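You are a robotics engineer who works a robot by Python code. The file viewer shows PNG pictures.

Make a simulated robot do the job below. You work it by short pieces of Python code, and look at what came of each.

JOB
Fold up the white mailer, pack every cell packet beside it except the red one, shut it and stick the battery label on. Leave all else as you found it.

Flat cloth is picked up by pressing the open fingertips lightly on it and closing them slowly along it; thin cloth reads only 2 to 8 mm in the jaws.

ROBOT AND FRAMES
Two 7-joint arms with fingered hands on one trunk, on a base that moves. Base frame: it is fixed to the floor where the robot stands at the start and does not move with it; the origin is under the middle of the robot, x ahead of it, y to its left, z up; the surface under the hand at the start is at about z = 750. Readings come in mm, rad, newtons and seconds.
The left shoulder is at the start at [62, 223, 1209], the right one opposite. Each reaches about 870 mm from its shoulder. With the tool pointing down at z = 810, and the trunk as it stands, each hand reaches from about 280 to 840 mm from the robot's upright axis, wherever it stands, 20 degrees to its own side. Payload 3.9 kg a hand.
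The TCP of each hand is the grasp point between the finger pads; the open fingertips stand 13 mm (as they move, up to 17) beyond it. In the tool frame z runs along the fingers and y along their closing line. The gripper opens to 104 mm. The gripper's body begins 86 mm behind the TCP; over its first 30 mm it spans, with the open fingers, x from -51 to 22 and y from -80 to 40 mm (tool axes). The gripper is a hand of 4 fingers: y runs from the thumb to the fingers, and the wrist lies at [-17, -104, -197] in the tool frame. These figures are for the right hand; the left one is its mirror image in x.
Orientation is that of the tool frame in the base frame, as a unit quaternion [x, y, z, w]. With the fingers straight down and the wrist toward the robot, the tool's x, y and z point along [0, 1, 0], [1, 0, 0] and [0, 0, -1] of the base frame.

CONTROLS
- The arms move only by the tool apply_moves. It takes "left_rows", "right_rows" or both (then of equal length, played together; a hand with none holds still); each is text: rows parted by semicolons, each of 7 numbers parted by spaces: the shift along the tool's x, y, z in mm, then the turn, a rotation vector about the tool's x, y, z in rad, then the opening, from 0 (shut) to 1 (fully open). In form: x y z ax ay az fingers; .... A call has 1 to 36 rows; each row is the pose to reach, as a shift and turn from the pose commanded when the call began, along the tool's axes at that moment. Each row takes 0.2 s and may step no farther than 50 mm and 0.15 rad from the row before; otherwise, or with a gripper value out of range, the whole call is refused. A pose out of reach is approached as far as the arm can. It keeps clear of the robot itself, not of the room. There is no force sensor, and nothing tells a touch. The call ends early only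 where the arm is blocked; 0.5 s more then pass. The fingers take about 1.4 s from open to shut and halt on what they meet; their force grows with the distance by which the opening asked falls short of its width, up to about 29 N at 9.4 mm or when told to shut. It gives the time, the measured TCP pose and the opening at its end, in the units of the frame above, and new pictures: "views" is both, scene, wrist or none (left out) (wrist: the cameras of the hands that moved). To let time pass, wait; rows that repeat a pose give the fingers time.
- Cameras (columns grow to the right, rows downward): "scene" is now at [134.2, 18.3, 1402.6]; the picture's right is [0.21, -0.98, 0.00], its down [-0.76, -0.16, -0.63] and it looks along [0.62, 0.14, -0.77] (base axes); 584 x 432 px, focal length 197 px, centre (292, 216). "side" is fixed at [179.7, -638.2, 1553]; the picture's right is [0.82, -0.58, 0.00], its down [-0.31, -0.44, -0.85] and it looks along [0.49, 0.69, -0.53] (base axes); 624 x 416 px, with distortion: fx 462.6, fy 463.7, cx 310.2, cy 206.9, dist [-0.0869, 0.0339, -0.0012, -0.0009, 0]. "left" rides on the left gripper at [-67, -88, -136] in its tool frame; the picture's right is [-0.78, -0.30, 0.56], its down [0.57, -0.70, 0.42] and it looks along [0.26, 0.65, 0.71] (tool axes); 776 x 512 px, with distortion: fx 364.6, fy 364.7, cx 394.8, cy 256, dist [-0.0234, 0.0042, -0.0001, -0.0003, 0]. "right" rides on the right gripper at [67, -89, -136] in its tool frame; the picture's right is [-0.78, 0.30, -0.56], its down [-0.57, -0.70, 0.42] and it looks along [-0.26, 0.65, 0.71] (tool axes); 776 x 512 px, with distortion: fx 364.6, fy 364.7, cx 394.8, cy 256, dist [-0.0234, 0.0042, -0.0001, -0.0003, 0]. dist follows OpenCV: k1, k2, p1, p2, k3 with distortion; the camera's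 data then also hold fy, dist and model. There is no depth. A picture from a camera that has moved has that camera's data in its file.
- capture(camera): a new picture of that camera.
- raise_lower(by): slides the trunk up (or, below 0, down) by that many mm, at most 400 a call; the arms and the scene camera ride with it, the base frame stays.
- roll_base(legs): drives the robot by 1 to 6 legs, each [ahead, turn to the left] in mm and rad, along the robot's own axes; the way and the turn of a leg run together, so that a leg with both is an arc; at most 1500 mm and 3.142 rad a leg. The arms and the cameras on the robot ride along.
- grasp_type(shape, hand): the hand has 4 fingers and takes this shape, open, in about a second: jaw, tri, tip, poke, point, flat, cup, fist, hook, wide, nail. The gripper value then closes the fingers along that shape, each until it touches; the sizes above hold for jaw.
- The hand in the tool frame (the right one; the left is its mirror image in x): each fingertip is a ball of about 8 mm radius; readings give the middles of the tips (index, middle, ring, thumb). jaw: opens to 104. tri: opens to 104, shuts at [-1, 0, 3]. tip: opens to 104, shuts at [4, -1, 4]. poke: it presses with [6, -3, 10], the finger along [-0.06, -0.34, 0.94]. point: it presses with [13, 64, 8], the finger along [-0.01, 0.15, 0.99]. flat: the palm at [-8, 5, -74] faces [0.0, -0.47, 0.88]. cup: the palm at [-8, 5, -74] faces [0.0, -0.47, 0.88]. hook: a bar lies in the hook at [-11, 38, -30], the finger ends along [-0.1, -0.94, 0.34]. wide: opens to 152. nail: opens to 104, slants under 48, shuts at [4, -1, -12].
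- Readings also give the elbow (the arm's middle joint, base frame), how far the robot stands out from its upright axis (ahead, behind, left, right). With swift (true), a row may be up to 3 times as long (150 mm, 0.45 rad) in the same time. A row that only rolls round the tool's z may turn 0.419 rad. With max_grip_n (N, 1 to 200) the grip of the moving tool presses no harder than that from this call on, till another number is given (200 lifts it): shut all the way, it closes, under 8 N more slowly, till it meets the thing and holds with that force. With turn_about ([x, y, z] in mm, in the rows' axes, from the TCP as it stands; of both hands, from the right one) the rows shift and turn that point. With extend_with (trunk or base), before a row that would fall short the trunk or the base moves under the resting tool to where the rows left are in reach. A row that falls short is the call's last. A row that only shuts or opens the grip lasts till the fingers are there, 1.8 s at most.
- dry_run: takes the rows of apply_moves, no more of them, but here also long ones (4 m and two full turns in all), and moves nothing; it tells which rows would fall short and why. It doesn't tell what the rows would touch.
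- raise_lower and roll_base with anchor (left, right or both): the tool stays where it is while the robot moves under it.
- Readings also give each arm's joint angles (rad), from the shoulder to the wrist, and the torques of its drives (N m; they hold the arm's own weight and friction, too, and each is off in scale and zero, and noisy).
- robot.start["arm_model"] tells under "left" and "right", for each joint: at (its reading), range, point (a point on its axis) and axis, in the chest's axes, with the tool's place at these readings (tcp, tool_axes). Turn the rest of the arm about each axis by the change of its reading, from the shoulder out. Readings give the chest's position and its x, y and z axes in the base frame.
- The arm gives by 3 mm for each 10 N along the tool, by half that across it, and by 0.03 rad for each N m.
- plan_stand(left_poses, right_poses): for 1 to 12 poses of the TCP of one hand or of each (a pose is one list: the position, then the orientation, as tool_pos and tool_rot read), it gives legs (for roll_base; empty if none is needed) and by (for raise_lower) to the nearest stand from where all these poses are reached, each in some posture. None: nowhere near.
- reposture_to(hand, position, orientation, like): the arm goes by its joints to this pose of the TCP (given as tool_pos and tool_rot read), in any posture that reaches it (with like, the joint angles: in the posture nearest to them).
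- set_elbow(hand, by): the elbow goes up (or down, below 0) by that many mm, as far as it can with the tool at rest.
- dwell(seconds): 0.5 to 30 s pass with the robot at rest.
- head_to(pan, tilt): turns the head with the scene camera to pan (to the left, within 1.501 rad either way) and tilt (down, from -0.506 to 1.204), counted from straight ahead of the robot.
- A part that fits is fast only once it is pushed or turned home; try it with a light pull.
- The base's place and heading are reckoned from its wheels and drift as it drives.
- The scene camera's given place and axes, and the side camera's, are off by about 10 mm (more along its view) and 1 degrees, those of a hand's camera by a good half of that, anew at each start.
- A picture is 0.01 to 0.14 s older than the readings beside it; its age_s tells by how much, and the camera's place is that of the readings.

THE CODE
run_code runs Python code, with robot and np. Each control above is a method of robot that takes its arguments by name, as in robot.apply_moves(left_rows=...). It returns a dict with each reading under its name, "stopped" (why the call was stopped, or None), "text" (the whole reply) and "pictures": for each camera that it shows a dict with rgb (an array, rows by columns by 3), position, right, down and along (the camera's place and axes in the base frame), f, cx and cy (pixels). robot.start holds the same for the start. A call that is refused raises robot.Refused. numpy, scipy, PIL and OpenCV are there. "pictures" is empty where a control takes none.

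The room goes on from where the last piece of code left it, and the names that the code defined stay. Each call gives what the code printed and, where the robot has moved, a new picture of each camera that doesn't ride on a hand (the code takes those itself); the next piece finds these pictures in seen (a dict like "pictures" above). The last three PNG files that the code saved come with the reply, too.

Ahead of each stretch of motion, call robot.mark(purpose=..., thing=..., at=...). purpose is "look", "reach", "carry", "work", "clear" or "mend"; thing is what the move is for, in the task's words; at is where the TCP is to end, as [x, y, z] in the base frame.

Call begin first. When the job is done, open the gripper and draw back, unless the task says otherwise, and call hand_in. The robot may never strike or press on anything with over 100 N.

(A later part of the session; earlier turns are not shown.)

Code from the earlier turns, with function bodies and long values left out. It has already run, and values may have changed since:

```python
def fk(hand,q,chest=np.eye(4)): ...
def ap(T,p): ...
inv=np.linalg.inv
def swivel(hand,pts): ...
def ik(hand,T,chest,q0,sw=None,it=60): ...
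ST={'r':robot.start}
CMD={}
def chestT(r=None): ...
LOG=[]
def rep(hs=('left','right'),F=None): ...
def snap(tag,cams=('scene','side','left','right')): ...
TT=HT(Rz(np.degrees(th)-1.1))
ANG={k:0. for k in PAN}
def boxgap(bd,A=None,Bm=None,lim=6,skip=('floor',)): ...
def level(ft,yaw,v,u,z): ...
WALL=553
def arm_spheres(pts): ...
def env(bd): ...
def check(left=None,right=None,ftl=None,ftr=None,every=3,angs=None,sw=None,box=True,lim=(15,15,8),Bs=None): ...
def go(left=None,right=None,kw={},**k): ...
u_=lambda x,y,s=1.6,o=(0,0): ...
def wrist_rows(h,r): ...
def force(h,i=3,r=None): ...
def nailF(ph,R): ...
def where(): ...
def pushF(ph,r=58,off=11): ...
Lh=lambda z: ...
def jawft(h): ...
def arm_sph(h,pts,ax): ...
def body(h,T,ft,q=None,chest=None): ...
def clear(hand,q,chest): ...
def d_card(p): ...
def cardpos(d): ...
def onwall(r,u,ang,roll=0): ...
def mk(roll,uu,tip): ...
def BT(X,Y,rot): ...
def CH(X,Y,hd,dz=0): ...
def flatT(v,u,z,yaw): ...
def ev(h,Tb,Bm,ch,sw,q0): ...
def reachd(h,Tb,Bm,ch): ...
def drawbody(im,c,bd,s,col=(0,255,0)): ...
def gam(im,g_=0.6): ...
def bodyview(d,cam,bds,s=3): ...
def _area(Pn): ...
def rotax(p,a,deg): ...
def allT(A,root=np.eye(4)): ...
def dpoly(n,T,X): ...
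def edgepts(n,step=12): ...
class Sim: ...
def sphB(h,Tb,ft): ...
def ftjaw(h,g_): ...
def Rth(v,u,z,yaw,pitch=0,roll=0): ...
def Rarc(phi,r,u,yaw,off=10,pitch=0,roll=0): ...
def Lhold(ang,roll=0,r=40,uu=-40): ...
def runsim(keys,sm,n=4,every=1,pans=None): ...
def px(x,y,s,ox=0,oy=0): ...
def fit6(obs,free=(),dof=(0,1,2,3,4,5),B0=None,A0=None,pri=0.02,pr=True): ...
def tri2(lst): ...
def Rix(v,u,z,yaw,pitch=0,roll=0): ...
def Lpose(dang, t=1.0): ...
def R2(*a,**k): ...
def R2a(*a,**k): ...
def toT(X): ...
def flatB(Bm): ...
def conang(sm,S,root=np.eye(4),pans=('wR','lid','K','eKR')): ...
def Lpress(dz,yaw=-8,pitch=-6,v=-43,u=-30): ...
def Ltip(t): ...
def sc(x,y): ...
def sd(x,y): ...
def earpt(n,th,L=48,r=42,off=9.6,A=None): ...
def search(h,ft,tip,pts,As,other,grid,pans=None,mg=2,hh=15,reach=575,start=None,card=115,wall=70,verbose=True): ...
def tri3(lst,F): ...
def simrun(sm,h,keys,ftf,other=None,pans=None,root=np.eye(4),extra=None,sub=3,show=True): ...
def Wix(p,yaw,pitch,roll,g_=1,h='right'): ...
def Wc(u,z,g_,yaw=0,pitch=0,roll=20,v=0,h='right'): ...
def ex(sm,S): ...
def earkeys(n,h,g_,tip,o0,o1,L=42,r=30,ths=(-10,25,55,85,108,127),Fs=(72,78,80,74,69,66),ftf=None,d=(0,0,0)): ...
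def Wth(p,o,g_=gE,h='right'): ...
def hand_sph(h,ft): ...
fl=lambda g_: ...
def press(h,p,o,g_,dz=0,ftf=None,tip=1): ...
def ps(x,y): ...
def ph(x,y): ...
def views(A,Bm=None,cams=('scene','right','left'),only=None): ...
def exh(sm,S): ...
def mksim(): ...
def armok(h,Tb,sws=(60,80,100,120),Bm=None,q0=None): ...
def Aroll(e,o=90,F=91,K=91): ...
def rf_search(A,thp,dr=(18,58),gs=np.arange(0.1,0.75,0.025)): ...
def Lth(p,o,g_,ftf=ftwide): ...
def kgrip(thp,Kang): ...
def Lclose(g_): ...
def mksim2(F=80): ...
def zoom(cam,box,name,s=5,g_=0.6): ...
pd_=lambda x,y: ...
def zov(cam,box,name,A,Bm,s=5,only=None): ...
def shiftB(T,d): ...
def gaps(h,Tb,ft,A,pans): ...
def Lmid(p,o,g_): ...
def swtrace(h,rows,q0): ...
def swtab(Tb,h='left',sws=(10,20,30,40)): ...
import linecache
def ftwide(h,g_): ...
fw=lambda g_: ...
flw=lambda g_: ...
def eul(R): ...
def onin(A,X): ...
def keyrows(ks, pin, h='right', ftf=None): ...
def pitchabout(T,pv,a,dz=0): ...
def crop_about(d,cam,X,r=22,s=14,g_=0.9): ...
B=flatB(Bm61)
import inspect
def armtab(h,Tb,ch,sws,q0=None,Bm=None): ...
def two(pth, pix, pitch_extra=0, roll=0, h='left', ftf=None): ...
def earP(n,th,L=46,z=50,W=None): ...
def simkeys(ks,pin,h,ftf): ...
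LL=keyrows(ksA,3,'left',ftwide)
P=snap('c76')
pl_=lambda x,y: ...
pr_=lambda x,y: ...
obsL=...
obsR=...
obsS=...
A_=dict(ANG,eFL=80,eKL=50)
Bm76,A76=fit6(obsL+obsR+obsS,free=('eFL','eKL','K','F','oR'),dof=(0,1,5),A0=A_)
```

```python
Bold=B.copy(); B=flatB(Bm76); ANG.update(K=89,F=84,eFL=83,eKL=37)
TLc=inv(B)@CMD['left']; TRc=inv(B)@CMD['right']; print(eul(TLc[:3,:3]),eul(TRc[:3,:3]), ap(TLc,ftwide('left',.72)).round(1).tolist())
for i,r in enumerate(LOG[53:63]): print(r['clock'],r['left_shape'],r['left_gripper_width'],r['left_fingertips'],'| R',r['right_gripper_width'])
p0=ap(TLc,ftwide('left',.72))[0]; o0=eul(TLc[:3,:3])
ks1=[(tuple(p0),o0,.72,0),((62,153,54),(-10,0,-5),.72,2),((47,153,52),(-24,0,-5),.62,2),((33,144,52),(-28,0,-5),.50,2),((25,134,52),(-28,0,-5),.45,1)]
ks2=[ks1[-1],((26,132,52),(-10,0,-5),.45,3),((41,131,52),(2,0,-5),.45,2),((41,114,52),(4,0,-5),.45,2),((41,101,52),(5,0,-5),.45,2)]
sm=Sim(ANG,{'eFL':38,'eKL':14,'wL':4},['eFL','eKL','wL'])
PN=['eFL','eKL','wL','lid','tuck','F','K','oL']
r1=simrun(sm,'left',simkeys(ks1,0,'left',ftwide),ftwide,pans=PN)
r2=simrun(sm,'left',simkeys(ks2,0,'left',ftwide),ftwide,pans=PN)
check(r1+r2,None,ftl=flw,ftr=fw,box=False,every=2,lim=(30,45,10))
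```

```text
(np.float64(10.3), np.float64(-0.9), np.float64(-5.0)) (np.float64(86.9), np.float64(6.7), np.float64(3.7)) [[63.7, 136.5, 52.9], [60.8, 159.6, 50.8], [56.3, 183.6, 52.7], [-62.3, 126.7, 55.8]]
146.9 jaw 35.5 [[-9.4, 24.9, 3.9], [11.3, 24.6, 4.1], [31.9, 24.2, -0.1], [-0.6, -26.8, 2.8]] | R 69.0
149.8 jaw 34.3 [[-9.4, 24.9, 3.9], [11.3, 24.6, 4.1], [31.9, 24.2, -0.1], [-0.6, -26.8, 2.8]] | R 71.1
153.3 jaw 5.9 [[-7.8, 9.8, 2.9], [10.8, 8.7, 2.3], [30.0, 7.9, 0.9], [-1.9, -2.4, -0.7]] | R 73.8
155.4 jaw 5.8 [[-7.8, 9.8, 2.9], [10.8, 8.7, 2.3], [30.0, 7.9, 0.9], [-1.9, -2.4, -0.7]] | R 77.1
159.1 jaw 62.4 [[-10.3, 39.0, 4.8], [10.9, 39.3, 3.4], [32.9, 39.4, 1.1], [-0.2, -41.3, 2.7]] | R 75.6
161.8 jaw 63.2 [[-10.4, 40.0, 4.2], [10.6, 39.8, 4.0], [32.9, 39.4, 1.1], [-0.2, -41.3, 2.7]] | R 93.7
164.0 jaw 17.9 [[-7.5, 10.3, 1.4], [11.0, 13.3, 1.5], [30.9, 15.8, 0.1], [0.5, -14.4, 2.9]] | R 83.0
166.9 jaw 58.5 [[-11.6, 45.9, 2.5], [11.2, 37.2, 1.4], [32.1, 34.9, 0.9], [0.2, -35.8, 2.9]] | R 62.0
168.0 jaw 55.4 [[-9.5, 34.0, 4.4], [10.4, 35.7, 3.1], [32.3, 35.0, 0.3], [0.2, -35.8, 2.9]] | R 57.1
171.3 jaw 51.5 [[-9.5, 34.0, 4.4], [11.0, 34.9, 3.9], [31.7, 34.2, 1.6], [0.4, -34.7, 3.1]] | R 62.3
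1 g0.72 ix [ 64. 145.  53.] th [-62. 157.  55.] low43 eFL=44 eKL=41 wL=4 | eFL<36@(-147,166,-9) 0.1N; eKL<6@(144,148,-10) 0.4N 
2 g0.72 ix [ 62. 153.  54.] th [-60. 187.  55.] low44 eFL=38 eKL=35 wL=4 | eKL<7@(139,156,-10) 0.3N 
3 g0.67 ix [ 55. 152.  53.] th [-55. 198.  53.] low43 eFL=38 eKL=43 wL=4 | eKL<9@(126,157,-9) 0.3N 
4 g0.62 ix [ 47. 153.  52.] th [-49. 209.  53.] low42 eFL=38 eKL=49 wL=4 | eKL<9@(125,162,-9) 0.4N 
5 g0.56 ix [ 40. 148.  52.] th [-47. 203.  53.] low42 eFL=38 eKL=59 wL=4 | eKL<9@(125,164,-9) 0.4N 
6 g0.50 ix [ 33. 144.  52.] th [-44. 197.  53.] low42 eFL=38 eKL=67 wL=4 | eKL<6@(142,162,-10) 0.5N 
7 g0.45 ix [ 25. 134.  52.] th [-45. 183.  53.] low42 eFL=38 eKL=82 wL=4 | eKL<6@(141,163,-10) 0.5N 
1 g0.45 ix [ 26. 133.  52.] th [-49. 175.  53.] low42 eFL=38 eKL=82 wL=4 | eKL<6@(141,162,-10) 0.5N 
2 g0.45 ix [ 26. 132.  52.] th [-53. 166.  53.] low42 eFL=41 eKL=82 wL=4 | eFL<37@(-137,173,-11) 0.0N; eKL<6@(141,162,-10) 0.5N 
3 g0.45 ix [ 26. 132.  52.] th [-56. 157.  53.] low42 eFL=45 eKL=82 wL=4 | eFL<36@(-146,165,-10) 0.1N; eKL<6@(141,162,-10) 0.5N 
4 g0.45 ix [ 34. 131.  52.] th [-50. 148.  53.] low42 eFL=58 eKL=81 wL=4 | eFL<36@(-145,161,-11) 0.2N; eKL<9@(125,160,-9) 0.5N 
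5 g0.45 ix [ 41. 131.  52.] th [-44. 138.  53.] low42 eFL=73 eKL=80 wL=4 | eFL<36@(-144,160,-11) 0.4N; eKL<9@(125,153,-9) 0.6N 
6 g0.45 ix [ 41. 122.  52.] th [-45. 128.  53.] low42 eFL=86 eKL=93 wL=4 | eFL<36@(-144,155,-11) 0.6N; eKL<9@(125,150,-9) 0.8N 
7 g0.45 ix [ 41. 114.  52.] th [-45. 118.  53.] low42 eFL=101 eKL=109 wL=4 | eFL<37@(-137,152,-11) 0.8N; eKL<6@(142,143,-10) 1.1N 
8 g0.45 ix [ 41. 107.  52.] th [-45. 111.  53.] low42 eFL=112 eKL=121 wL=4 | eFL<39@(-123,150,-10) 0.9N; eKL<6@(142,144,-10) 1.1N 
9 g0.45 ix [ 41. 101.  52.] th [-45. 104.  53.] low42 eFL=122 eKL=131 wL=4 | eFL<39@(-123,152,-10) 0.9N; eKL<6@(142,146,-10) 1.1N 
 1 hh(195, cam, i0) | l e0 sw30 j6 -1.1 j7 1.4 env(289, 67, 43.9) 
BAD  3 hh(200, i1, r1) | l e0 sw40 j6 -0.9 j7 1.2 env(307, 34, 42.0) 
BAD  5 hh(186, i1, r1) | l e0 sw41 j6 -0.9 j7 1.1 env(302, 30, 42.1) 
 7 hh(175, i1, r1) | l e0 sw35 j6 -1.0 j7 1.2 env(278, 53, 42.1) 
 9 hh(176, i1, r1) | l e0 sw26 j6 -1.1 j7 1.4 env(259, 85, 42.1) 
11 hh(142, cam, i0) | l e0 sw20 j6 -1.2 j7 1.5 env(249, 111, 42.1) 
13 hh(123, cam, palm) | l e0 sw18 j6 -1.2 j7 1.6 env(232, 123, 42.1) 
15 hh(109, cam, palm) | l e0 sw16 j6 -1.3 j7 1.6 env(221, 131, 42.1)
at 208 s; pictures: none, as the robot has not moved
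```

```python
ks1=[(tuple(p0),o0,.72,0),((62,154,54),(-3,0,-2),.72,2),((47,153,52),(-12,0,2),.61,2),((33,144,52),(-18,0,3),.51,2),((24,133,52),(-21,0,3),.46,1)]
ks2=[ks1[-1],((26,131,52),(-10,0,0),.46,2),((41,131,52),(2,0,-4),.46,2),((43,114,52),(4,0,-5),.46,2),((44,101,52),(4,0,-5),.46,2)]
sm=Sim(ANG,{'eFL':34,'eKL':14,'wL':4},['eFL','eKL','wL'])
r1=simrun(sm,'left',simkeys(ks1,0,'left',ftwide),ftwide,pans=PN)
r2=simrun(sm,'left',simkeys(ks2,0,'left',ftwide),ftwide,pans=PN)
print(swtrace('left',r1+r2,ST['r']['left_joint angles'])[0])
pR=ap(TRc,ftwide('right',.2))[3]; oR=eul(TRc[:3,:3]); print(pR)
ksR=[(tuple(pR),oR,.2,0),((pR[0]+4,-128.5,58),(89,4,2),.14,2),((pR[0]+6,-128,48),(90,3,0),.0,2)]
RR=keyrows(ksR,3,'right',ftwide)
for T_,g_ in RR:
    gp,S=gaps('right',inv(B)@T_,ftwide('right',max(g_,.05)),ANG,['oR','iR','sR','F','K','wR','lid']); print(round(g_,2),gp,S[[9,19,29,39],:3].round().tolist())
```

```text
1 g0.72 ix [ 63. 145.  54.] th [-63. 150.  55.] low44 eFL=51 eKL=42 wL=4 | eFL<36@(-148,159,-9) 0.2N; eKL<6@(144,148,-10) 0.4N 
2 g0.72 ix [ 62. 154.  54.] th [-63. 173.  55.] low45 eFL=34 eKL=35 wL=4 | eKL<6@(145,157,-10) 0.3N 
3 g0.67 ix [ 55. 153.  53.] th [-61. 180.  54.] low45 eFL=34 eKL=43 wL=4 | eKL<6@(143,158,-10) 0.4N 
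4 g0.61 ix [ 47. 153.  52.] th [-58. 187.  54.] low44 eFL=34 eKL=50 wL=4 | eKL<6@(143,160,-10) 0.4N 
5 g0.56 ix [ 40. 148.  52.] th [-55. 185.  54.] low44 eFL=34 eKL=60 wL=4 | eKL<6@(142,160,-10) 0.5N 
6 g0.51 ix [ 33. 144.  52.] th [-53. 183.  54.] low44 eFL=34 eKL=69 wL=4 | eKL<6@(142,162,-10) 0.5N 
7 g0.46 ix [ 24. 133.  52.] th [-53. 174.  54.] low44 eFL=36 eKL=85 wL=4 | eFL<37@(-139,178,-9) 0.0N; eKL<6@(141,164,-10) 0.5N 
1 g0.46 ix [ 25. 132.  52.] th [-56. 165.  54.] low44 eFL=40 eKL=85 wL=4 | eFL<37@(-139,170,-11) 0.1N; eKL<6@(142,163,-10) 0.5N 
2 g0.46 ix [ 26. 131.  52.] th [-57. 156.  54.] low44 eFL=46 eKL=85 wL=4 | eFL<36@(-147,162,-10) 0.1N; eKL<6@(142,161,-10) 0.5N 
3 g0.46 ix [ 34. 131.  52.] th [-52. 147.  53.] low43 eFL=59 eKL=82 wL=4 | eFL<36@(-146,159,-10) 0.3N; eKL<6@(142,154,-10) 0.6N 
4 g0.46 ix [ 41. 131.  52.] th [-46. 138.  53.] low43 eFL=72 eKL=80 wL=4 | eFL<36@(-145,158,-11) 0.5N; eKL<9@(125,153,-9) 0.6N 
5 g0.46 ix [ 42. 122.  52.] th [-45. 128.  53.] low42 eFL=86 eKL=94 wL=4 | eFL<36@(-145,155,-11) 0.7N; eKL<6@(142,144,-10) 0.9N 
6 g0.46 ix [ 43. 114.  52.] th [-44. 118.  53.] low42 eFL=101 eKL=111 wL=4 | eFL<37@(-136,152,-11) 0.8N; eKL<6@(142,141,-10) 1.2N 
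7 g0.46 ix [ 44. 108.  52.] th [-44. 112.  53.] low42 eFL=111 eKL=124 wL=4 | eFL<39@(-123,151,-10) 0.8N; eKL<6@(142,142,-10) 1.3N 
8 g0.46 ix [ 44. 101.  52.] th [-43. 105.  53.] low42 eFL=119 eKL=135 wL=4 | eFL<39@(-123,153,-10) 0.8N; eKL<6@(142,144,-10) 1.3N 
[(21, 0, 255, 105), (25, 0, 274, 87), (27, 0, 279, 79), (29, 0, 283, 71), (30, 0, 283, 67), (31, 0, 283, 64), (32, 0, 279, 63), (29, 0, 268, 76), (25, 0, 258, 88), (23, 0, 252, 99), (20, 0, 247, 109), (19, 0, 240, 115), (19, 0, 233, 120), (18, 0, 229, 123), (18, 0, 225, 125)]
[ -27.1 -125.5   70.9]
0.17 {'oR': (-0.7, 39), 'iR': (5.2, 39), 'sR': (2.1, 38), 'F': (41.2, 9), 'K': (57.9, 26), 'wR': (19.8, 50), 'lid': (45.1, 54)} [[-32.0, -84.0, 68.0], [-12.0, -85.0, 67.0], [8.0, -86.0, 70.0], [-25.0, -127.0, 64.0]]
0.14 {'oR': (0.7, 39), 'iR': (6.7, 39), 'sR': (6.1, 37), 'F': (41.7, 9), 'K': (56.4, 25), 'wR': (18.8, 50), 'lid': (45.1, 54)} [[-30.0, -90.0, 60.0], [-11.0, -90.0, 59.0], [9.0, -91.0, 62.0], [-23.0, -128.0, 58.0]]
0.07 {'oR': (0.5, 39), 'iR': (1.8, 29), 'sR': (8.6, 37), 'F': (42.1, 9), 'K': (56.1, 24), 'wR': (19.8, 50), 'lid': (45.9, 54)} [[-29.0, -101.0, 54.0], [-11.0, -101.0, 53.0], [9.0, -101.0, 57.0], [-22.0, -128.0, 53.0]]
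0.0 {'oR': (1.4, 29), 'iR': (-4.6, 29), 'sR': (8.6, 5), 'F': (42.0, 4), 'K': (55.5, 24), 'wR': (21.1, 50), 'lid': (46.7, 54)} [[-28.0, -107.0, 48.0], [-10.0, -107.0, 48.0], [9.0, -107.0, 52.0], [-21.0, -132.0, 48.0]]
at 208 s; pictures: none, as the robot has not moved
```

```python
ksR=[(tuple(pR),oR,.2,0),((pR[0]+4,-128.5,58),(89,4,2),.14,2),((pR[0]+6,-127.5,48),(90,3,0),.05,2)]
RR=keyrows(ksR,3,'right',ftwide); RR[-1]=(RR[-1][0],0.0); RR+=[(RR[-1][0],0.0),(shiftB(RR[-1][0],(0,0,-2.5)),0.0)]
LL=[(CMD['left'],.72)]*4+r1
robot.mark(purpose='mend',thing='left ears of the white mailer',at=list(map(float,LL[-1][0][:3,3])))
go(LL,RR,kw={'max_grip_n':200},ftl=flw,ftr=fw,box=False,every=0,lim=(30,45,10))
P=snap('c77'); views(dict(ANG,eFL=38,eKL=85),B,['scene','left','right'])
```

```text
DRY 11 ['every row is in reach']
left wide w 73.0 tcp [-12.6 158.5  57. ] err [-0.8  0.9  0.5] 0.003 sw 32 clr 279 65 q [0.264, 0.365, -1.196, 1.611, -0.255, -1.117, 1.213]
   tips [[19.7, 134.7, 52.8], [30.7, 153.7, 53.3], [38.3, 174.4, 59.2], [-51.7, 173.9, 52.7]]
right wide w 18.3 tcp [ -22.8 -113.4   61.4] err [-1.8  1.5 12.3] 0.007 sw 99 clr 142 402 q [0.691, 0.955, -1.382, 0.902, -0.728, 1.098, 0.939]
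   tips [[-30.7, -100.1, 59.6], [-10.7, -97.8, 59.9], [8.2, -98.3, 61.9], [-24.3, -118.1, 63.1]]
at 212 s; pictures: scene, side, a.png, b.png, c.png
```

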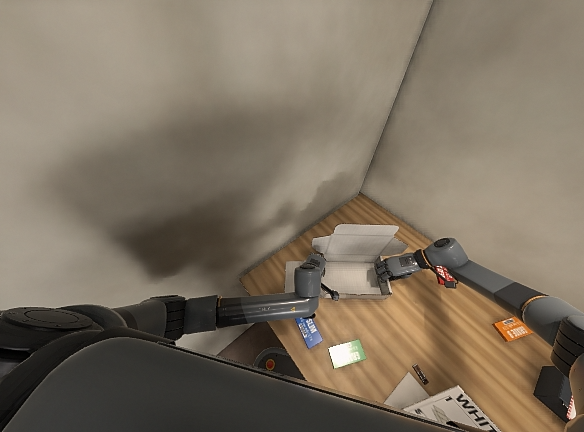

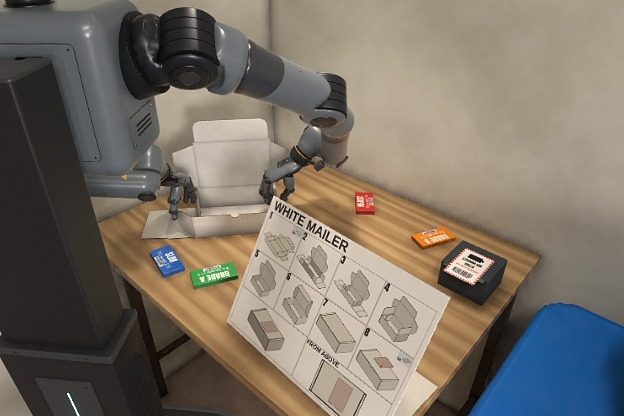

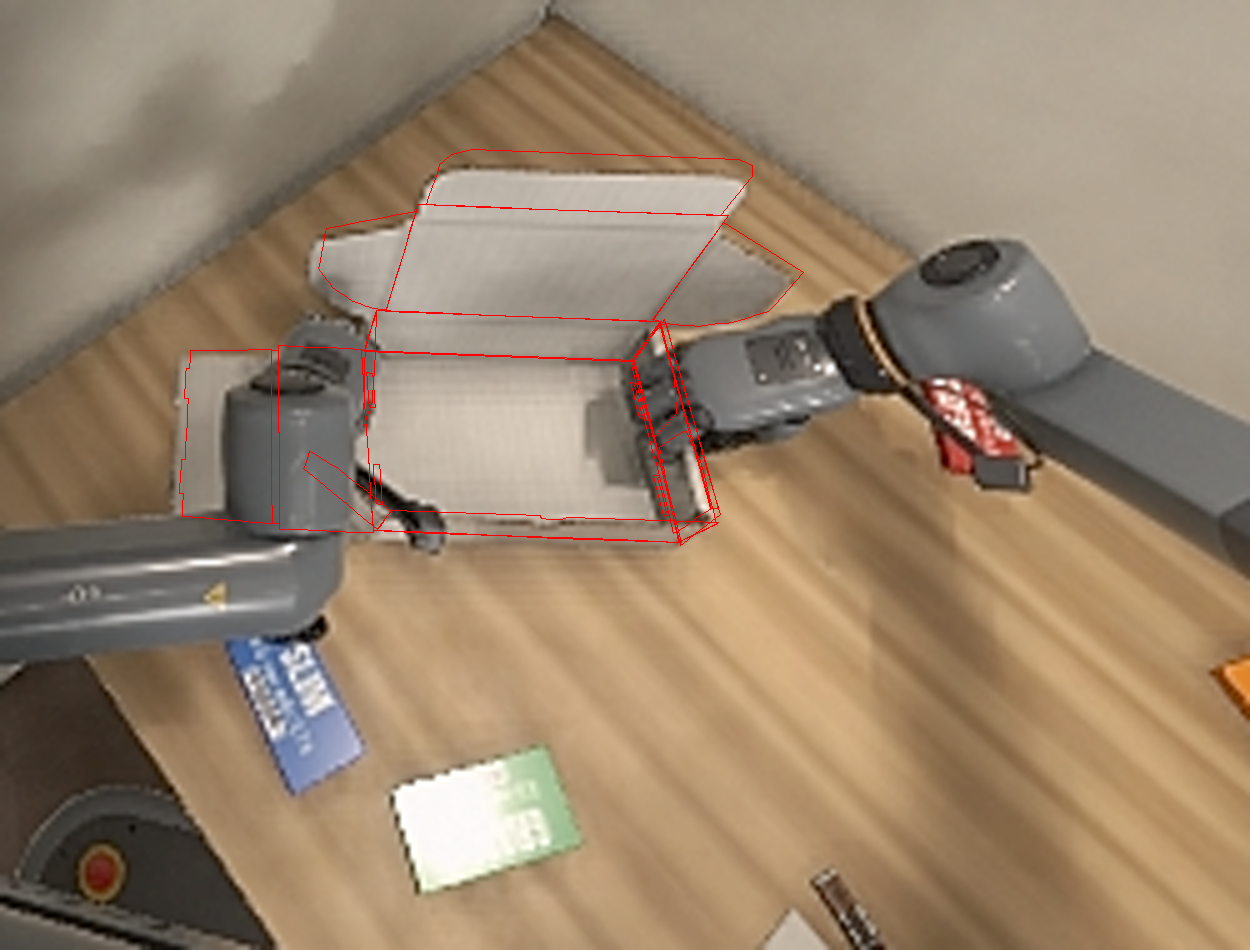

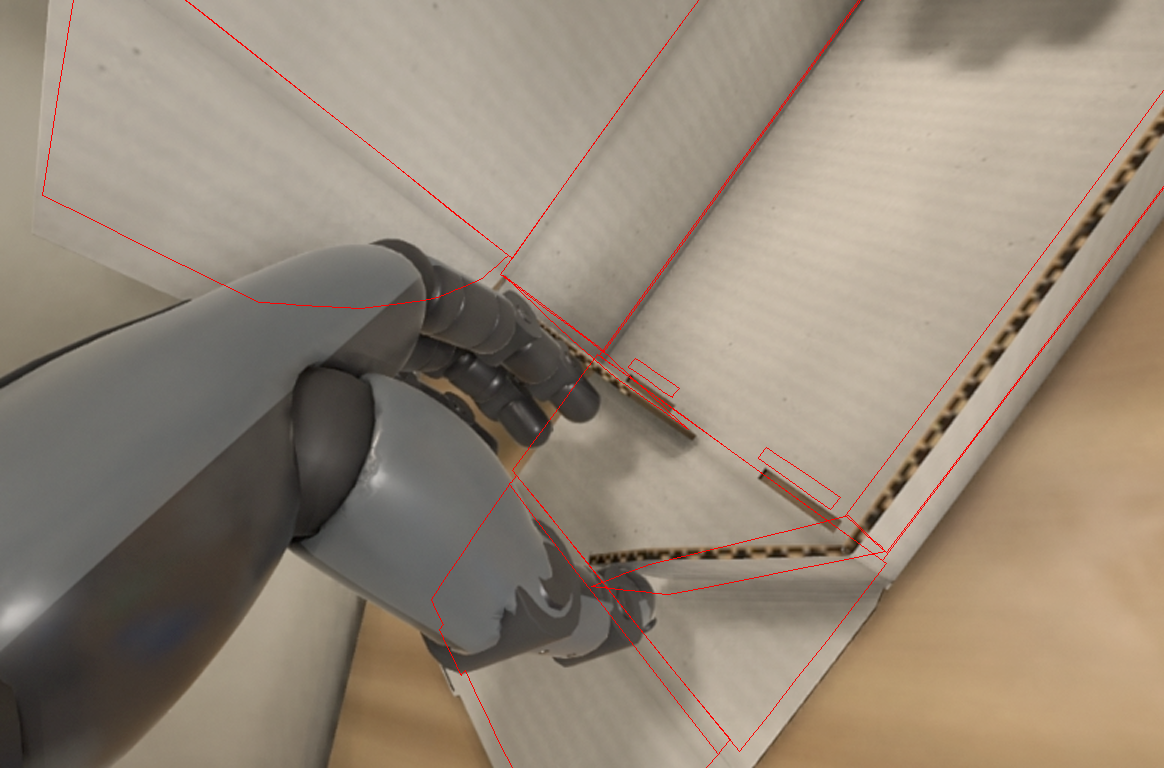

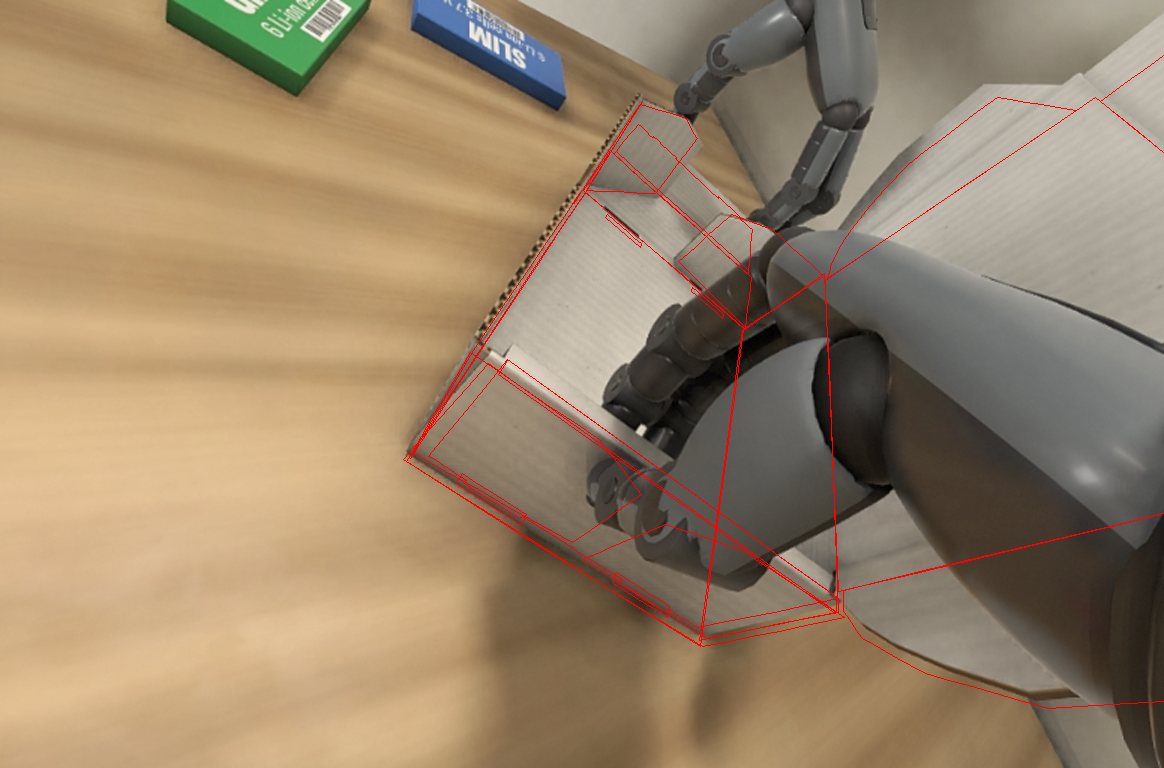

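```python
obs=[(P,'left','floor',(-24,112),ph(762,474)),(P,'left','floor',(-55,112),ph(838,526)),(P,'left','floor',(24,112),ph(672,408)),
 (P,'left','eKL',(79,186),ph(694,437)),(P,'left','eFL',(-129,186),ph(592,560)),(P,'left','F',(-146,116),ph(850,549)),(P,'left','K',(146,116),ph(500,280)),(P,'left','floor',(-76,118),ph(888,585)),
 (P,'right','oR',(-77,-118),ph(409,451)),(P,'right','oR',(77,-118),ph(706,636)),(P,'right','oR',(77,-190),ph(836,606)),(P,'right','F',(-146,116),ph(640,94)),(P,'right','F',(-146,-116),ph(474,343)),
 (P,'scene','iL',(70,266),ps(181,354)),(P,'scene','iL',(-70,266),ps(172,517))]
Bm77,A77=fit6(obs,free=('eFL','eKL','K','F'),dof=(0,1,5),A0=dict(ANG,eFL=38,eKL=85))
B=flatB(Bm77); rep()
TLc=inv(B)@CMD['left']; p0=ap(TLc,ftwide('left',.46))[0]; o0=eul(TLc[:3,:3]); print(p0,o0)
ks2=[(tuple(p0),o0,.46,0),((27,130,52),(-9,0,0),.46,2),((42,131,52),(2,0,-4),.46,2),((44,114,52),(1,0,-5),.46,2),((45,102,52),(0,0,-5),.46,2)]
for F_,K_ in ((84,88),(90,92)):
  sm=Sim(dict(A77,F=F_,K=K_),{'eFL':34,'eKL':35,'wL':4},['eFL','eKL','wL'])
  r2=simrun(sm,'left',simkeys(ks2,0,'left',ftwide),ftwide,pans=PN)
```

```text
pose [-2.7  5.   0.   0.   0.   0.7] {'eFL': 49.1, 'eKL': 88.6, 'K': 89.1, 'F': 84.3} res [ 0.7 -3.2  0.1 -2.9  1.7 -0.4 -0.6 -0.5 -0.9 -0.  -0.1 -1.5 -3.6  6.7 -0.  -2.3 -2.9 -0.7 -3.1 -1.9  3.3 -3.2 -1.5  0.1 -0.2 -1.5  0.3  0.4  0.7  1.3]
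left wide w 73.0 tcp [ -8.  153.7  57. ] err [-0.8  0.9  0.5] 0.003 sw 32 clr 279 65 q [0.264, 0.365, -1.196, 1.611, -0.255, -1.117, 1.213]
   tips [[24.0, 129.4, 52.8], [35.2, 148.3, 53.3], [43.1, 168.9, 59.2], [-46.9, 169.5, 52.7]]
right wide w 18.3 tcp [ -21.7 -118.1   61.4] err [-1.7  1.5 12.3] 0.007 sw 99 clr 142 402 q [0.691, 0.955, -1.382, 0.902, -0.728, 1.098, 0.939]
   tips [[-29.3, -104.7, 59.6], [-9.3, -102.7, 59.9], [9.6, -103.4, 61.9], [-23.2, -122.8, 63.1]]
[ 28.3 127.7  52. ] (np.float64(-21.7), np.float64(0.0), np.float64(3.0))
1 g0.46 ix [ 28. 129.  52.] th [-53. 162.  54.] low44 eFL=45 eKL=89 wL=4 | eFL<37@(-138,168,-11) 0.1N; eKL<6@(141,160,-10) 0.6N 
2 g0.46 ix [ 27. 130.  52.] th [-57. 154.  54.] low44 eFL=48 eKL=86 wL=4 | eFL<36@(-147,160,-10) 0.2N; eKL<6@(141,161,-10) 0.5N 
3 g0.46 ix [ 35. 130.  52.] th [-51. 146.  53.] low43 eFL=61 eKL=83 wL=4 | eFL<36@(-146,158,-10) 0.3N; eKL<6@(141,154,-10) 0.6N 
4 g0.46 ix [ 42. 131.  52.] th [-45. 138.  53.] low43 eFL=73 eKL=80 wL=4 | eFL<36@(-145,159,-11) 0.5N; eKL<9@(124,153,-9) 0.6N 
5 g0.46 ix [ 43. 122.  52.] th [-44. 131.  53.] low42 eFL=83 eKL=94 wL=4 | eFL<36@(-144,157,-11) 0.6N; eKL<6@(141,144,-10) 0.9N 
6 g0.46 ix [ 44. 114.  52.] th [-43. 123.  53.] low42 eFL=94 eKL=111 wL=4 | eFL<36@(-144,156,-11) 0.7N; eKL<6@(141,142,-10) 1.2N 
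7 g0.46 ix [ 45. 108.  52.] th [-42. 118.  53.] low42 eFL=101 eKL=123 wL=4 | eFL<37@(-136,154,-11) 0.7N; eKL<6@(141,142,-10) 1.2N 
8 g0.46 ix [ 45. 102.  52.] th [-42. 112.  53.] low42 eFL=109 eKL=134 wL=4 | eFL<37@(-136,155,-11) 0.8N; eKL<6@(141,143,-10) 1.3N 
1 g0.46 ix [ 28. 129.  52.] th [-53. 162.  54.] low44 eFL=39 eKL=88 wL=4 | eFL<37@(-141,165,-11) 0.1N; eKL<6@(144,156,-10) 0.6N 
2 g0.46 ix [ 27. 130.  52.] th [-57. 154.  54.] low44 eFL=41 eKL=85 wL=4 | eFL<37@(-141,156,-11) 0.1N; eKL<6@(144,157,-10) 0.6N 
3 g0.46 ix [ 35. 130.  52.] th [-51. 146.  53.] low43 eFL=55 eKL=82 wL=4 | eFL<37@(-141,153,-11) 0.3N; eKL<7@(138,152,-10) 0.6N 
4 g0.46 ix [ 42. 131.  52.] th [-45. 138.  53.] low43 eFL=69 eKL=79 wL=4 | eFL<37@(-140,153,-11) 0.5N; eKL<9@(127,150,-9) 0.6N 
5 g0.46 ix [ 43. 122.  52.] th [-44. 131.  53.] low42 eFL=81 eKL=94 wL=4 | eFL<37@(-140,149,-10) 0.7N; eKL<6@(143,139,-10) 1.1N 
6 g0.46 ix [ 44. 114.  52.] th [-43. 123.  53.] low42 eFL=95 eKL=115 wL=3 | eFL<37@(-140,148,-10) 0.8N; eKL<6@(143,137,-10) 1.5N; wL<13@(165,140,+11) 0.0N 
7 g0.46 ix [ 45. 108.  52.] th [-42. 118.  53.] low42 eFL=104 eKL=130 wL=2 | eFL<37@(-140,148,-10) 0.9N; eKL<6@(143,137,-10) 1.6N; wL<13@(165,133,+11) 0.1N 
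8 g0.46 ix [ 45. 102.  52.] th [-42. 112.  53.] low42 eFL=112 eKL=142 wL=1 | eFL<37@(-140,148,-10) 0.9N; eKL<6@(143,139,-10) 1.6N; wL<13@(165,127,+11) 0.2N
at 212 s; pictures: none, as the robot has not moved
```

```python
ksrc=[k for k in linecache.cache if 'site-packages' not in k and '/lib/' not in k]
print(len(ksrc),ksrc[:3],ksrc[-3:])
cnt=0
for k in ksrc:
    src=''.join(linecache.cache[k][2]) if len(linecache.cache[k])>2 else ''
    if 'robot.mark' in src and ('Wth(' in src or 'keyrows(' in src or 'pitchabout' in src or 'Lth(' in src or 'press(' in src): print(k,len(src)); cnt+=1
```

```text
222 ['code0', 'code1', 'code2'] ['code218', 'code219', 'code220']
code106 788
code136 1340
code182 928
code185 886
code187 712
code190 602
code192 613
code196 625
code210 533
code218 496
code220 369
at 212 s; pictures: none, as the robot has not moved
```

```python
ks2=[(tuple(p0),o0,.46,0),((27,130,52),(-9,0,0),.46,2),((42,131,52),(3,0,-4),.46,2),((43,116,52),(7,0,-5),.46,2),((44,104,52),(10,0,-5),.46,2)]
for F_,K_ in ((84,89),):
  sm=Sim(dict(A77,F=F_,K=K_),{'eFL':34,'eKL':35,'wL':4},['eFL','eKL','wL'])
  r2=simrun(sm,'left',simkeys(ks2,0,'left',ftwide),ftwide,pans=PN)
robot.mark(purpose='work',thing='left ears of the white mailer: fold them in',at=list(map(float,r2[-1][0][:3,3])))
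go(r2,None,ftl=flw,ftr=fw,box=False,every=0,lim=(30,45,10))
P=snap('c78'); views(dict(ANG,eFL=127,eKL=130),B,['scene','left','right'])
```

```text
1 g0.46 ix [ 28. 129.  52.] th [-53. 162.  54.] low44 eFL=45 eKL=89 wL=4 | eFL<37@(-138,168,-11) 0.1N; eKL<6@(142,159,-10) 0.6N 
2 g0.46 ix [ 27. 130.  52.] th [-57. 154.  54.] low44 eFL=48 eKL=86 wL=4 | eFL<36@(-147,160,-10) 0.2N; eKL<6@(142,160,-10) 0.5N 
3 g0.46 ix [ 35. 130.  52.] th [-51. 145.  53.] low43 eFL=62 eKL=83 wL=4 | eFL<36@(-146,158,-10) 0.4N; eKL<6@(142,153,-10) 0.6N 
4 g0.46 ix [ 42. 131.  52.] th [-45. 137.  53.] low43 eFL=75 eKL=80 wL=4 | eFL<36@(-145,158,-11) 0.5N; eKL<9@(125,152,-9) 0.6N 
5 g0.46 ix [ 43. 123.  52.] th [-45. 126.  53.] low42 eFL=89 eKL=92 wL=4 | eFL<36@(-144,154,-11) 0.7N; eKL<9@(125,149,-9) 0.8N 
6 g0.46 ix [ 43. 116.  52.] th [-44. 116.  53.] low42 eFL=105 eKL=106 wL=4 | eFL<37@(-136,152,-11) 0.8N; eKL<6@(142,142,-10) 1.1N 
7 g0.46 ix [ 44. 110.  52.] th [-44. 108.  53.] low42 eFL=117 eKL=118 wL=4 | eFL<39@(-123,152,-10) 0.9N; eKL<6@(142,141,-10) 1.2N 
8 g0.46 ix [ 44. 104.  52.] th [-43.  99.  53.] low42 eFL=127 eKL=129 wL=4 | eFL<39@(-123,155,-10) 0.8N; eKL<6@(142,142,-10) 1.3N 
DRY 8 ['every row is in reach']
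left wide w 73.7 tcp [  1.1 110.2  55.6] err [0.6 3.  0.5] 0.008 sw 15 clr 216 139 q [0.236, 0.059, -1.096, 1.344, -0.431, -1.311, 1.674]
   tips [[45.9, 106.5, 53.2], [42.2, 128.1, 51.6], [36.3, 150.2, 53.3], [-42.3, 102.0, 51.0]]
at 214 s; pictures: scene, side, a.png, b.png, c.png
```

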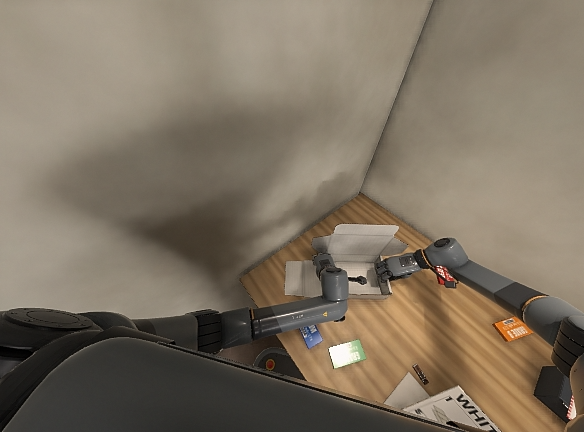

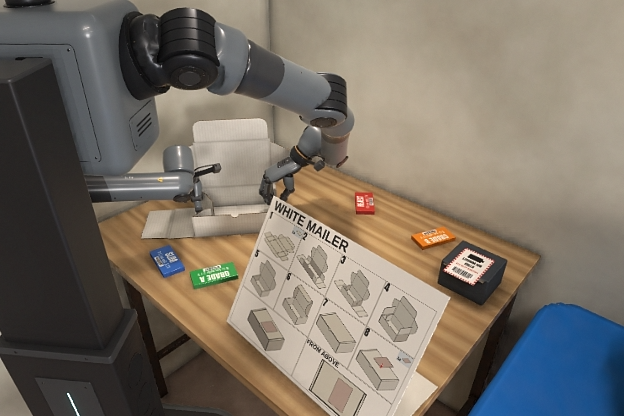

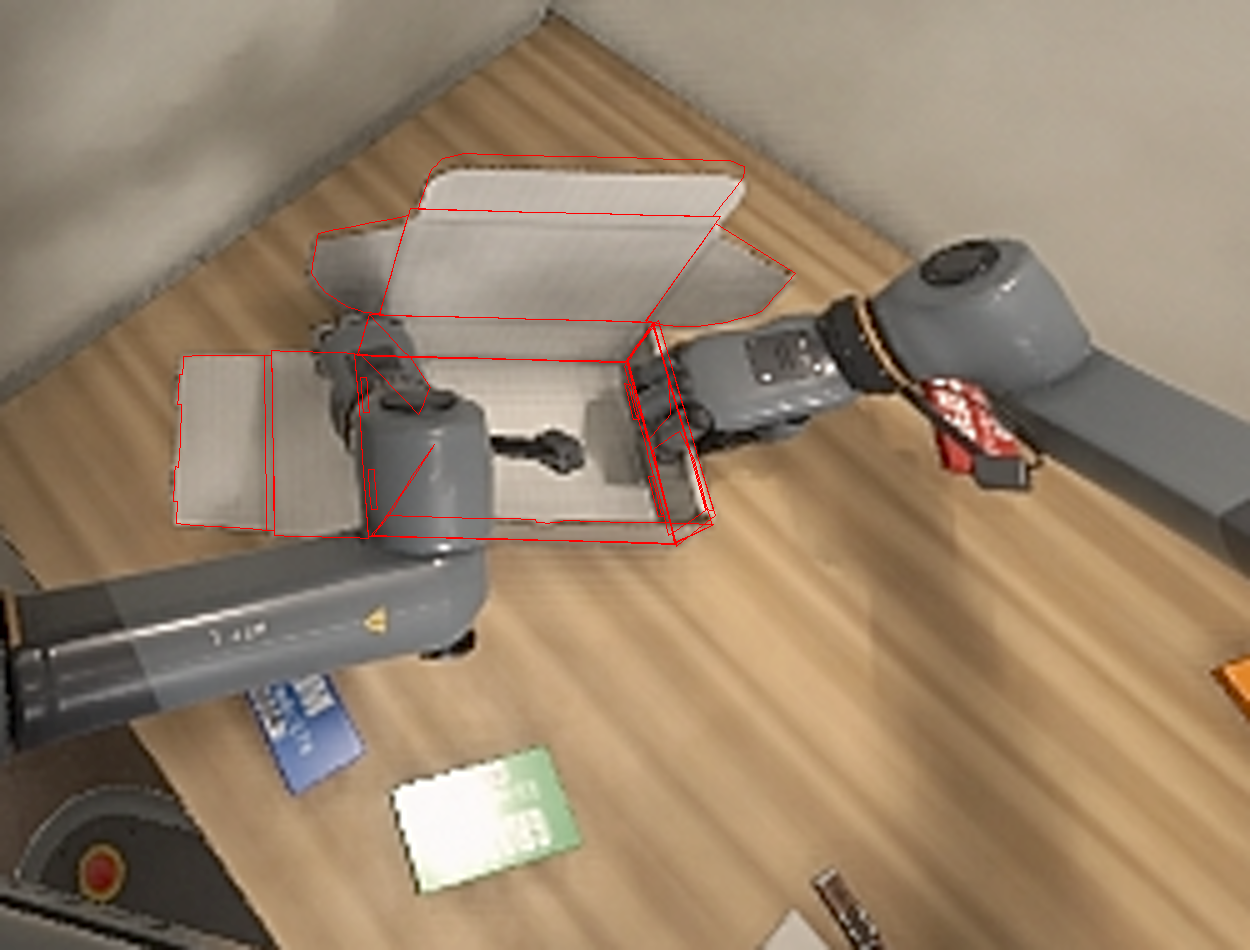

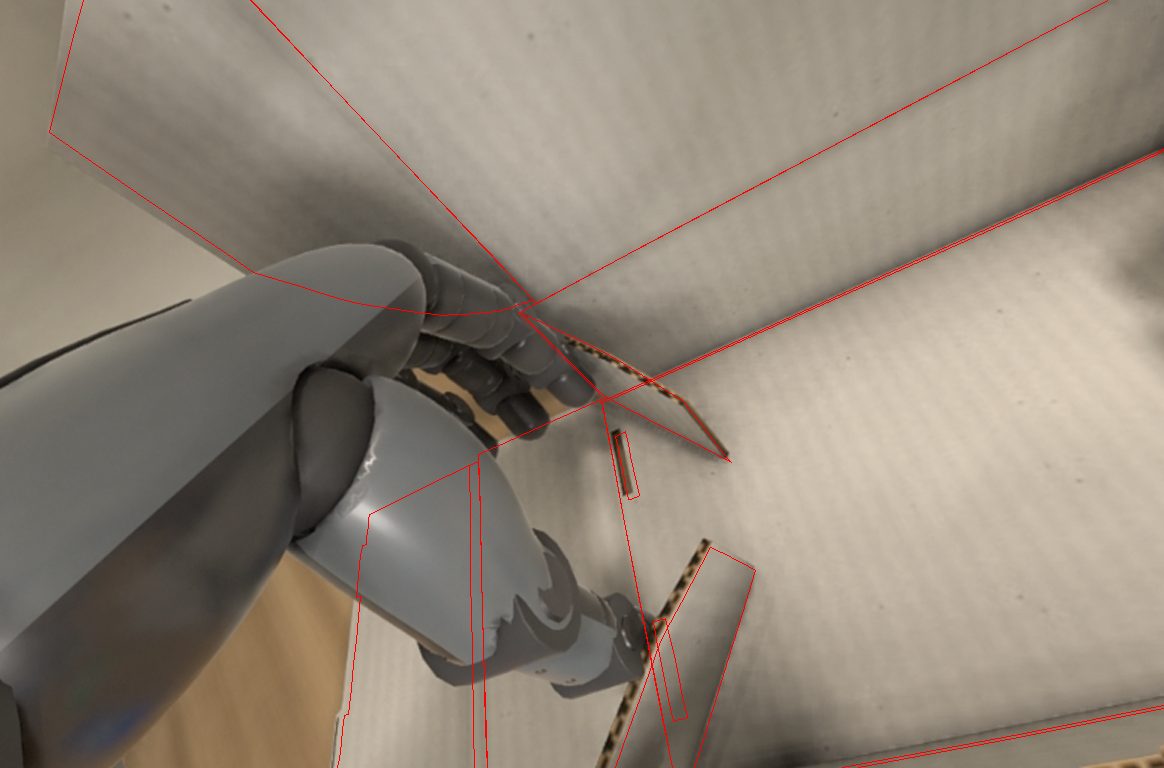

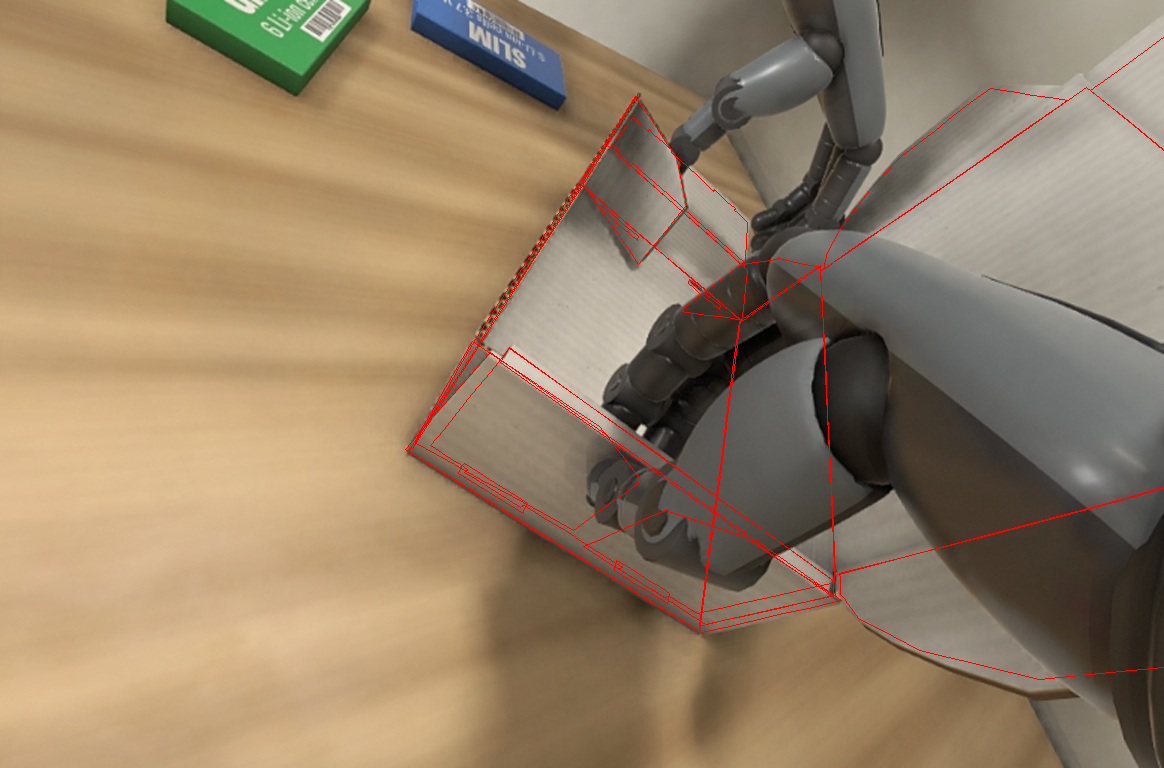

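```python
ANG.update(eFL=62,eKL=62,K=89,lid=4,F=84)
TLc=inv(B)@CMD['left']; pth=ap(TLc,ftwide('left',.46))[3]; o0=eul(TLc[:3,:3]); print(pth,o0)
def qtrace(h,rows,q0=None,every=1,ch=None):
    q=np.array(ST['r'][h+'_joint angles'] if q0 is None else q0); ch=chestT() if ch is None else ch
    for i,(T,g_) in enumerate(rows):
        q,e=ik(h,T,ch,q)
        if i%every==every-1 or i==len(rows)-1:
            pts=fk(h,q,ch)[1]; c=clear(h,q,ch); el=ap(inv(TT),pts[3])
            print(i,'e%.0f sw%.0f card%.0f wall%.0f elbw%.0f'%(e,swivel(h,pts),c[0],c[1],WALL-el[1]-70),np.round(q,2).tolist())
    return q
for yw in (-45,-30):
  ksB=[(tuple(pth),o0,.46,0),((-45,165,54),(4,6,-4),.47,3),((-46,235,50),(yw*.5,24,-3),.5,4),((-44,288,32),(yw,40,-3),.5,4),((-43,288,13),(yw,40,-3),.5,2),
     ((-43,247,13),(yw,40,-3),.5,2),((-40,238,34),(yw-3,40,-4),.52,1),((-37,222,58),(yw-8,40,-4),.55,2),((-34,196,74),(-58,40,-5),.58,2),((-31,165,84),(-65,39,-5),.6,2),((-29,126,86),(-70,38,-6),.6,2),((-33,95,90),(-74,25,-6),.3,3)]
  LL=keyrows(ksB,3,'left',ftwide); print('yaw',yw); qtrace('left',LL,every=2)
```

```text
[-43.1  99.3  52.8] (np.float64(10.0), np.float64(0.0), np.float64(-5.0))
yaw -45
1 e0 sw19 card243 wall115 elbw115 [0.18, 0.2, -1.12, 1.49, -0.49, -1.28, 1.64]
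3 e0 sw26 card280 wall83 elbw83 [0.13, 0.38, -1.16, 1.61, -0.59, -1.15, 1.65]
5 e0 sw36 card334 wall45 elbw45 [0.11, 0.58, -1.22, 1.67, -0.8, -0.92, 1.74]
7 e0 sw50 card382 wall15 elbw15 [0.11, 0.75, -1.22, 1.64, -1.16, -0.7, 2.04]
9 e0 sw73 card417 wall-17 elbw-17 [0.18, 0.88, -1.27, 1.55, -1.67, -0.62, 2.57]
11 e0 sw88 card436 wall-31 elbw-31 [0.26, 0.9, -1.35, 1.46, -1.9, -0.7, 2.82]
13 e0 sw81 card417 wall-21 elbw-21 [0.26, 0.83, -1.35, 1.4, -1.89, -0.69, 2.8]
15 e0 sw77 card408 wall-26 elbw-26 [0.3, 0.82, -1.34, 1.46, -1.87, -0.61, 2.77]
17 e0 sw79 card414 wall-40 elbw-40 [0.38, 0.85, -1.35, 1.53, -1.89, -0.53, 2.8]
19 e0 sw80 card411 wall-50 elbw-50 [0.47, 0.84, -1.39, 1.54, -1.92, -0.47, 2.88]
21 e0 sw85 card404 wall-61 elbw-61 [0.64, 0.79, -1.49, 1.51, -1.96, -0.42, 3.0]
23 e8 sw104 card387 wall-61 elbw-61 [1.0, 0.64, -1.89, 1.4, -1.67, -0.59, 3.0]
25 e7 sw108 card374 wall-55 elbw-55 [1.1, 0.58, -1.96, 1.39, -1.58, -0.44, 3.0]
26 e10 sw108 card368 wall-51 elbw-51 [1.13, 0.56, -1.95, 1.39, -1.57, -0.34, 3.0]
yaw -30
1 e0 sw19 card243 wall115 elbw115 [0.18, 0.2, -1.12, 1.49, -0.49, -1.28, 1.64]
3 e0 sw25 card276 wall87 elbw87 [0.13, 0.36, -1.16, 1.6, -0.6, -1.18, 1.66]
5 e0 sw33 card320 wall56 elbw56 [0.1, 0.54, -1.21, 1.65, -0.81, -1.02, 1.77]
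7 e0 sw43 card361 wall30 elbw30 [0.09, 0.69, -1.24, 1.64, -1.09, -0.88, 1.99]
9 e0 sw58 card386 wall7 elbw7 [0.11, 0.8, -1.27, 1.57, -1.42, -0.82, 2.33]
11 e0 sw68 card397 wall-1 elbw-1 [0.14, 0.82, -1.31, 1.48, -1.6, -0.85, 2.53]
13 e0 sw62 card378 wall9 elbw9 [0.16, 0.74, -1.32, 1.42, -1.6, -0.85, 2.51]
15 e0 sw59 card371 wall6 elbw6 [0.19, 0.74, -1.31, 1.48, -1.57, -0.78, 2.45]
17 e0 sw61 card379 wall-8 elbw-8 [0.23, 0.77, -1.31, 1.55, -1.55, -0.7, 2.42]
19 e0 sw83 card412 wall-55 elbw-55 [0.52, 0.84, -1.46, 1.53, -1.85, -0.51, 2.85]
21 e0 sw86 card404 wall-63 elbw-63 [0.67, 0.79, -1.52, 1.5, -1.93, -0.44, 2.99]
23 e8 sw104 card387 wall-61 elbw-61 [1.0, 0.64, -1.89, 1.4, -1.67, -0.59, 3.0]
25 e7 sw108 card374 wall-55 elbw-55 [1.1, 0.58, -1.96, 1.39, -1.58, -0.44, 3.0]
26 e10 sw108 card368 wall-51 elbw-51 [1.13, 0.56, -1.95, 1.39, -1.57, -0.34, 3.0]
at 214 s; pictures: none, as the robot has not moved
```

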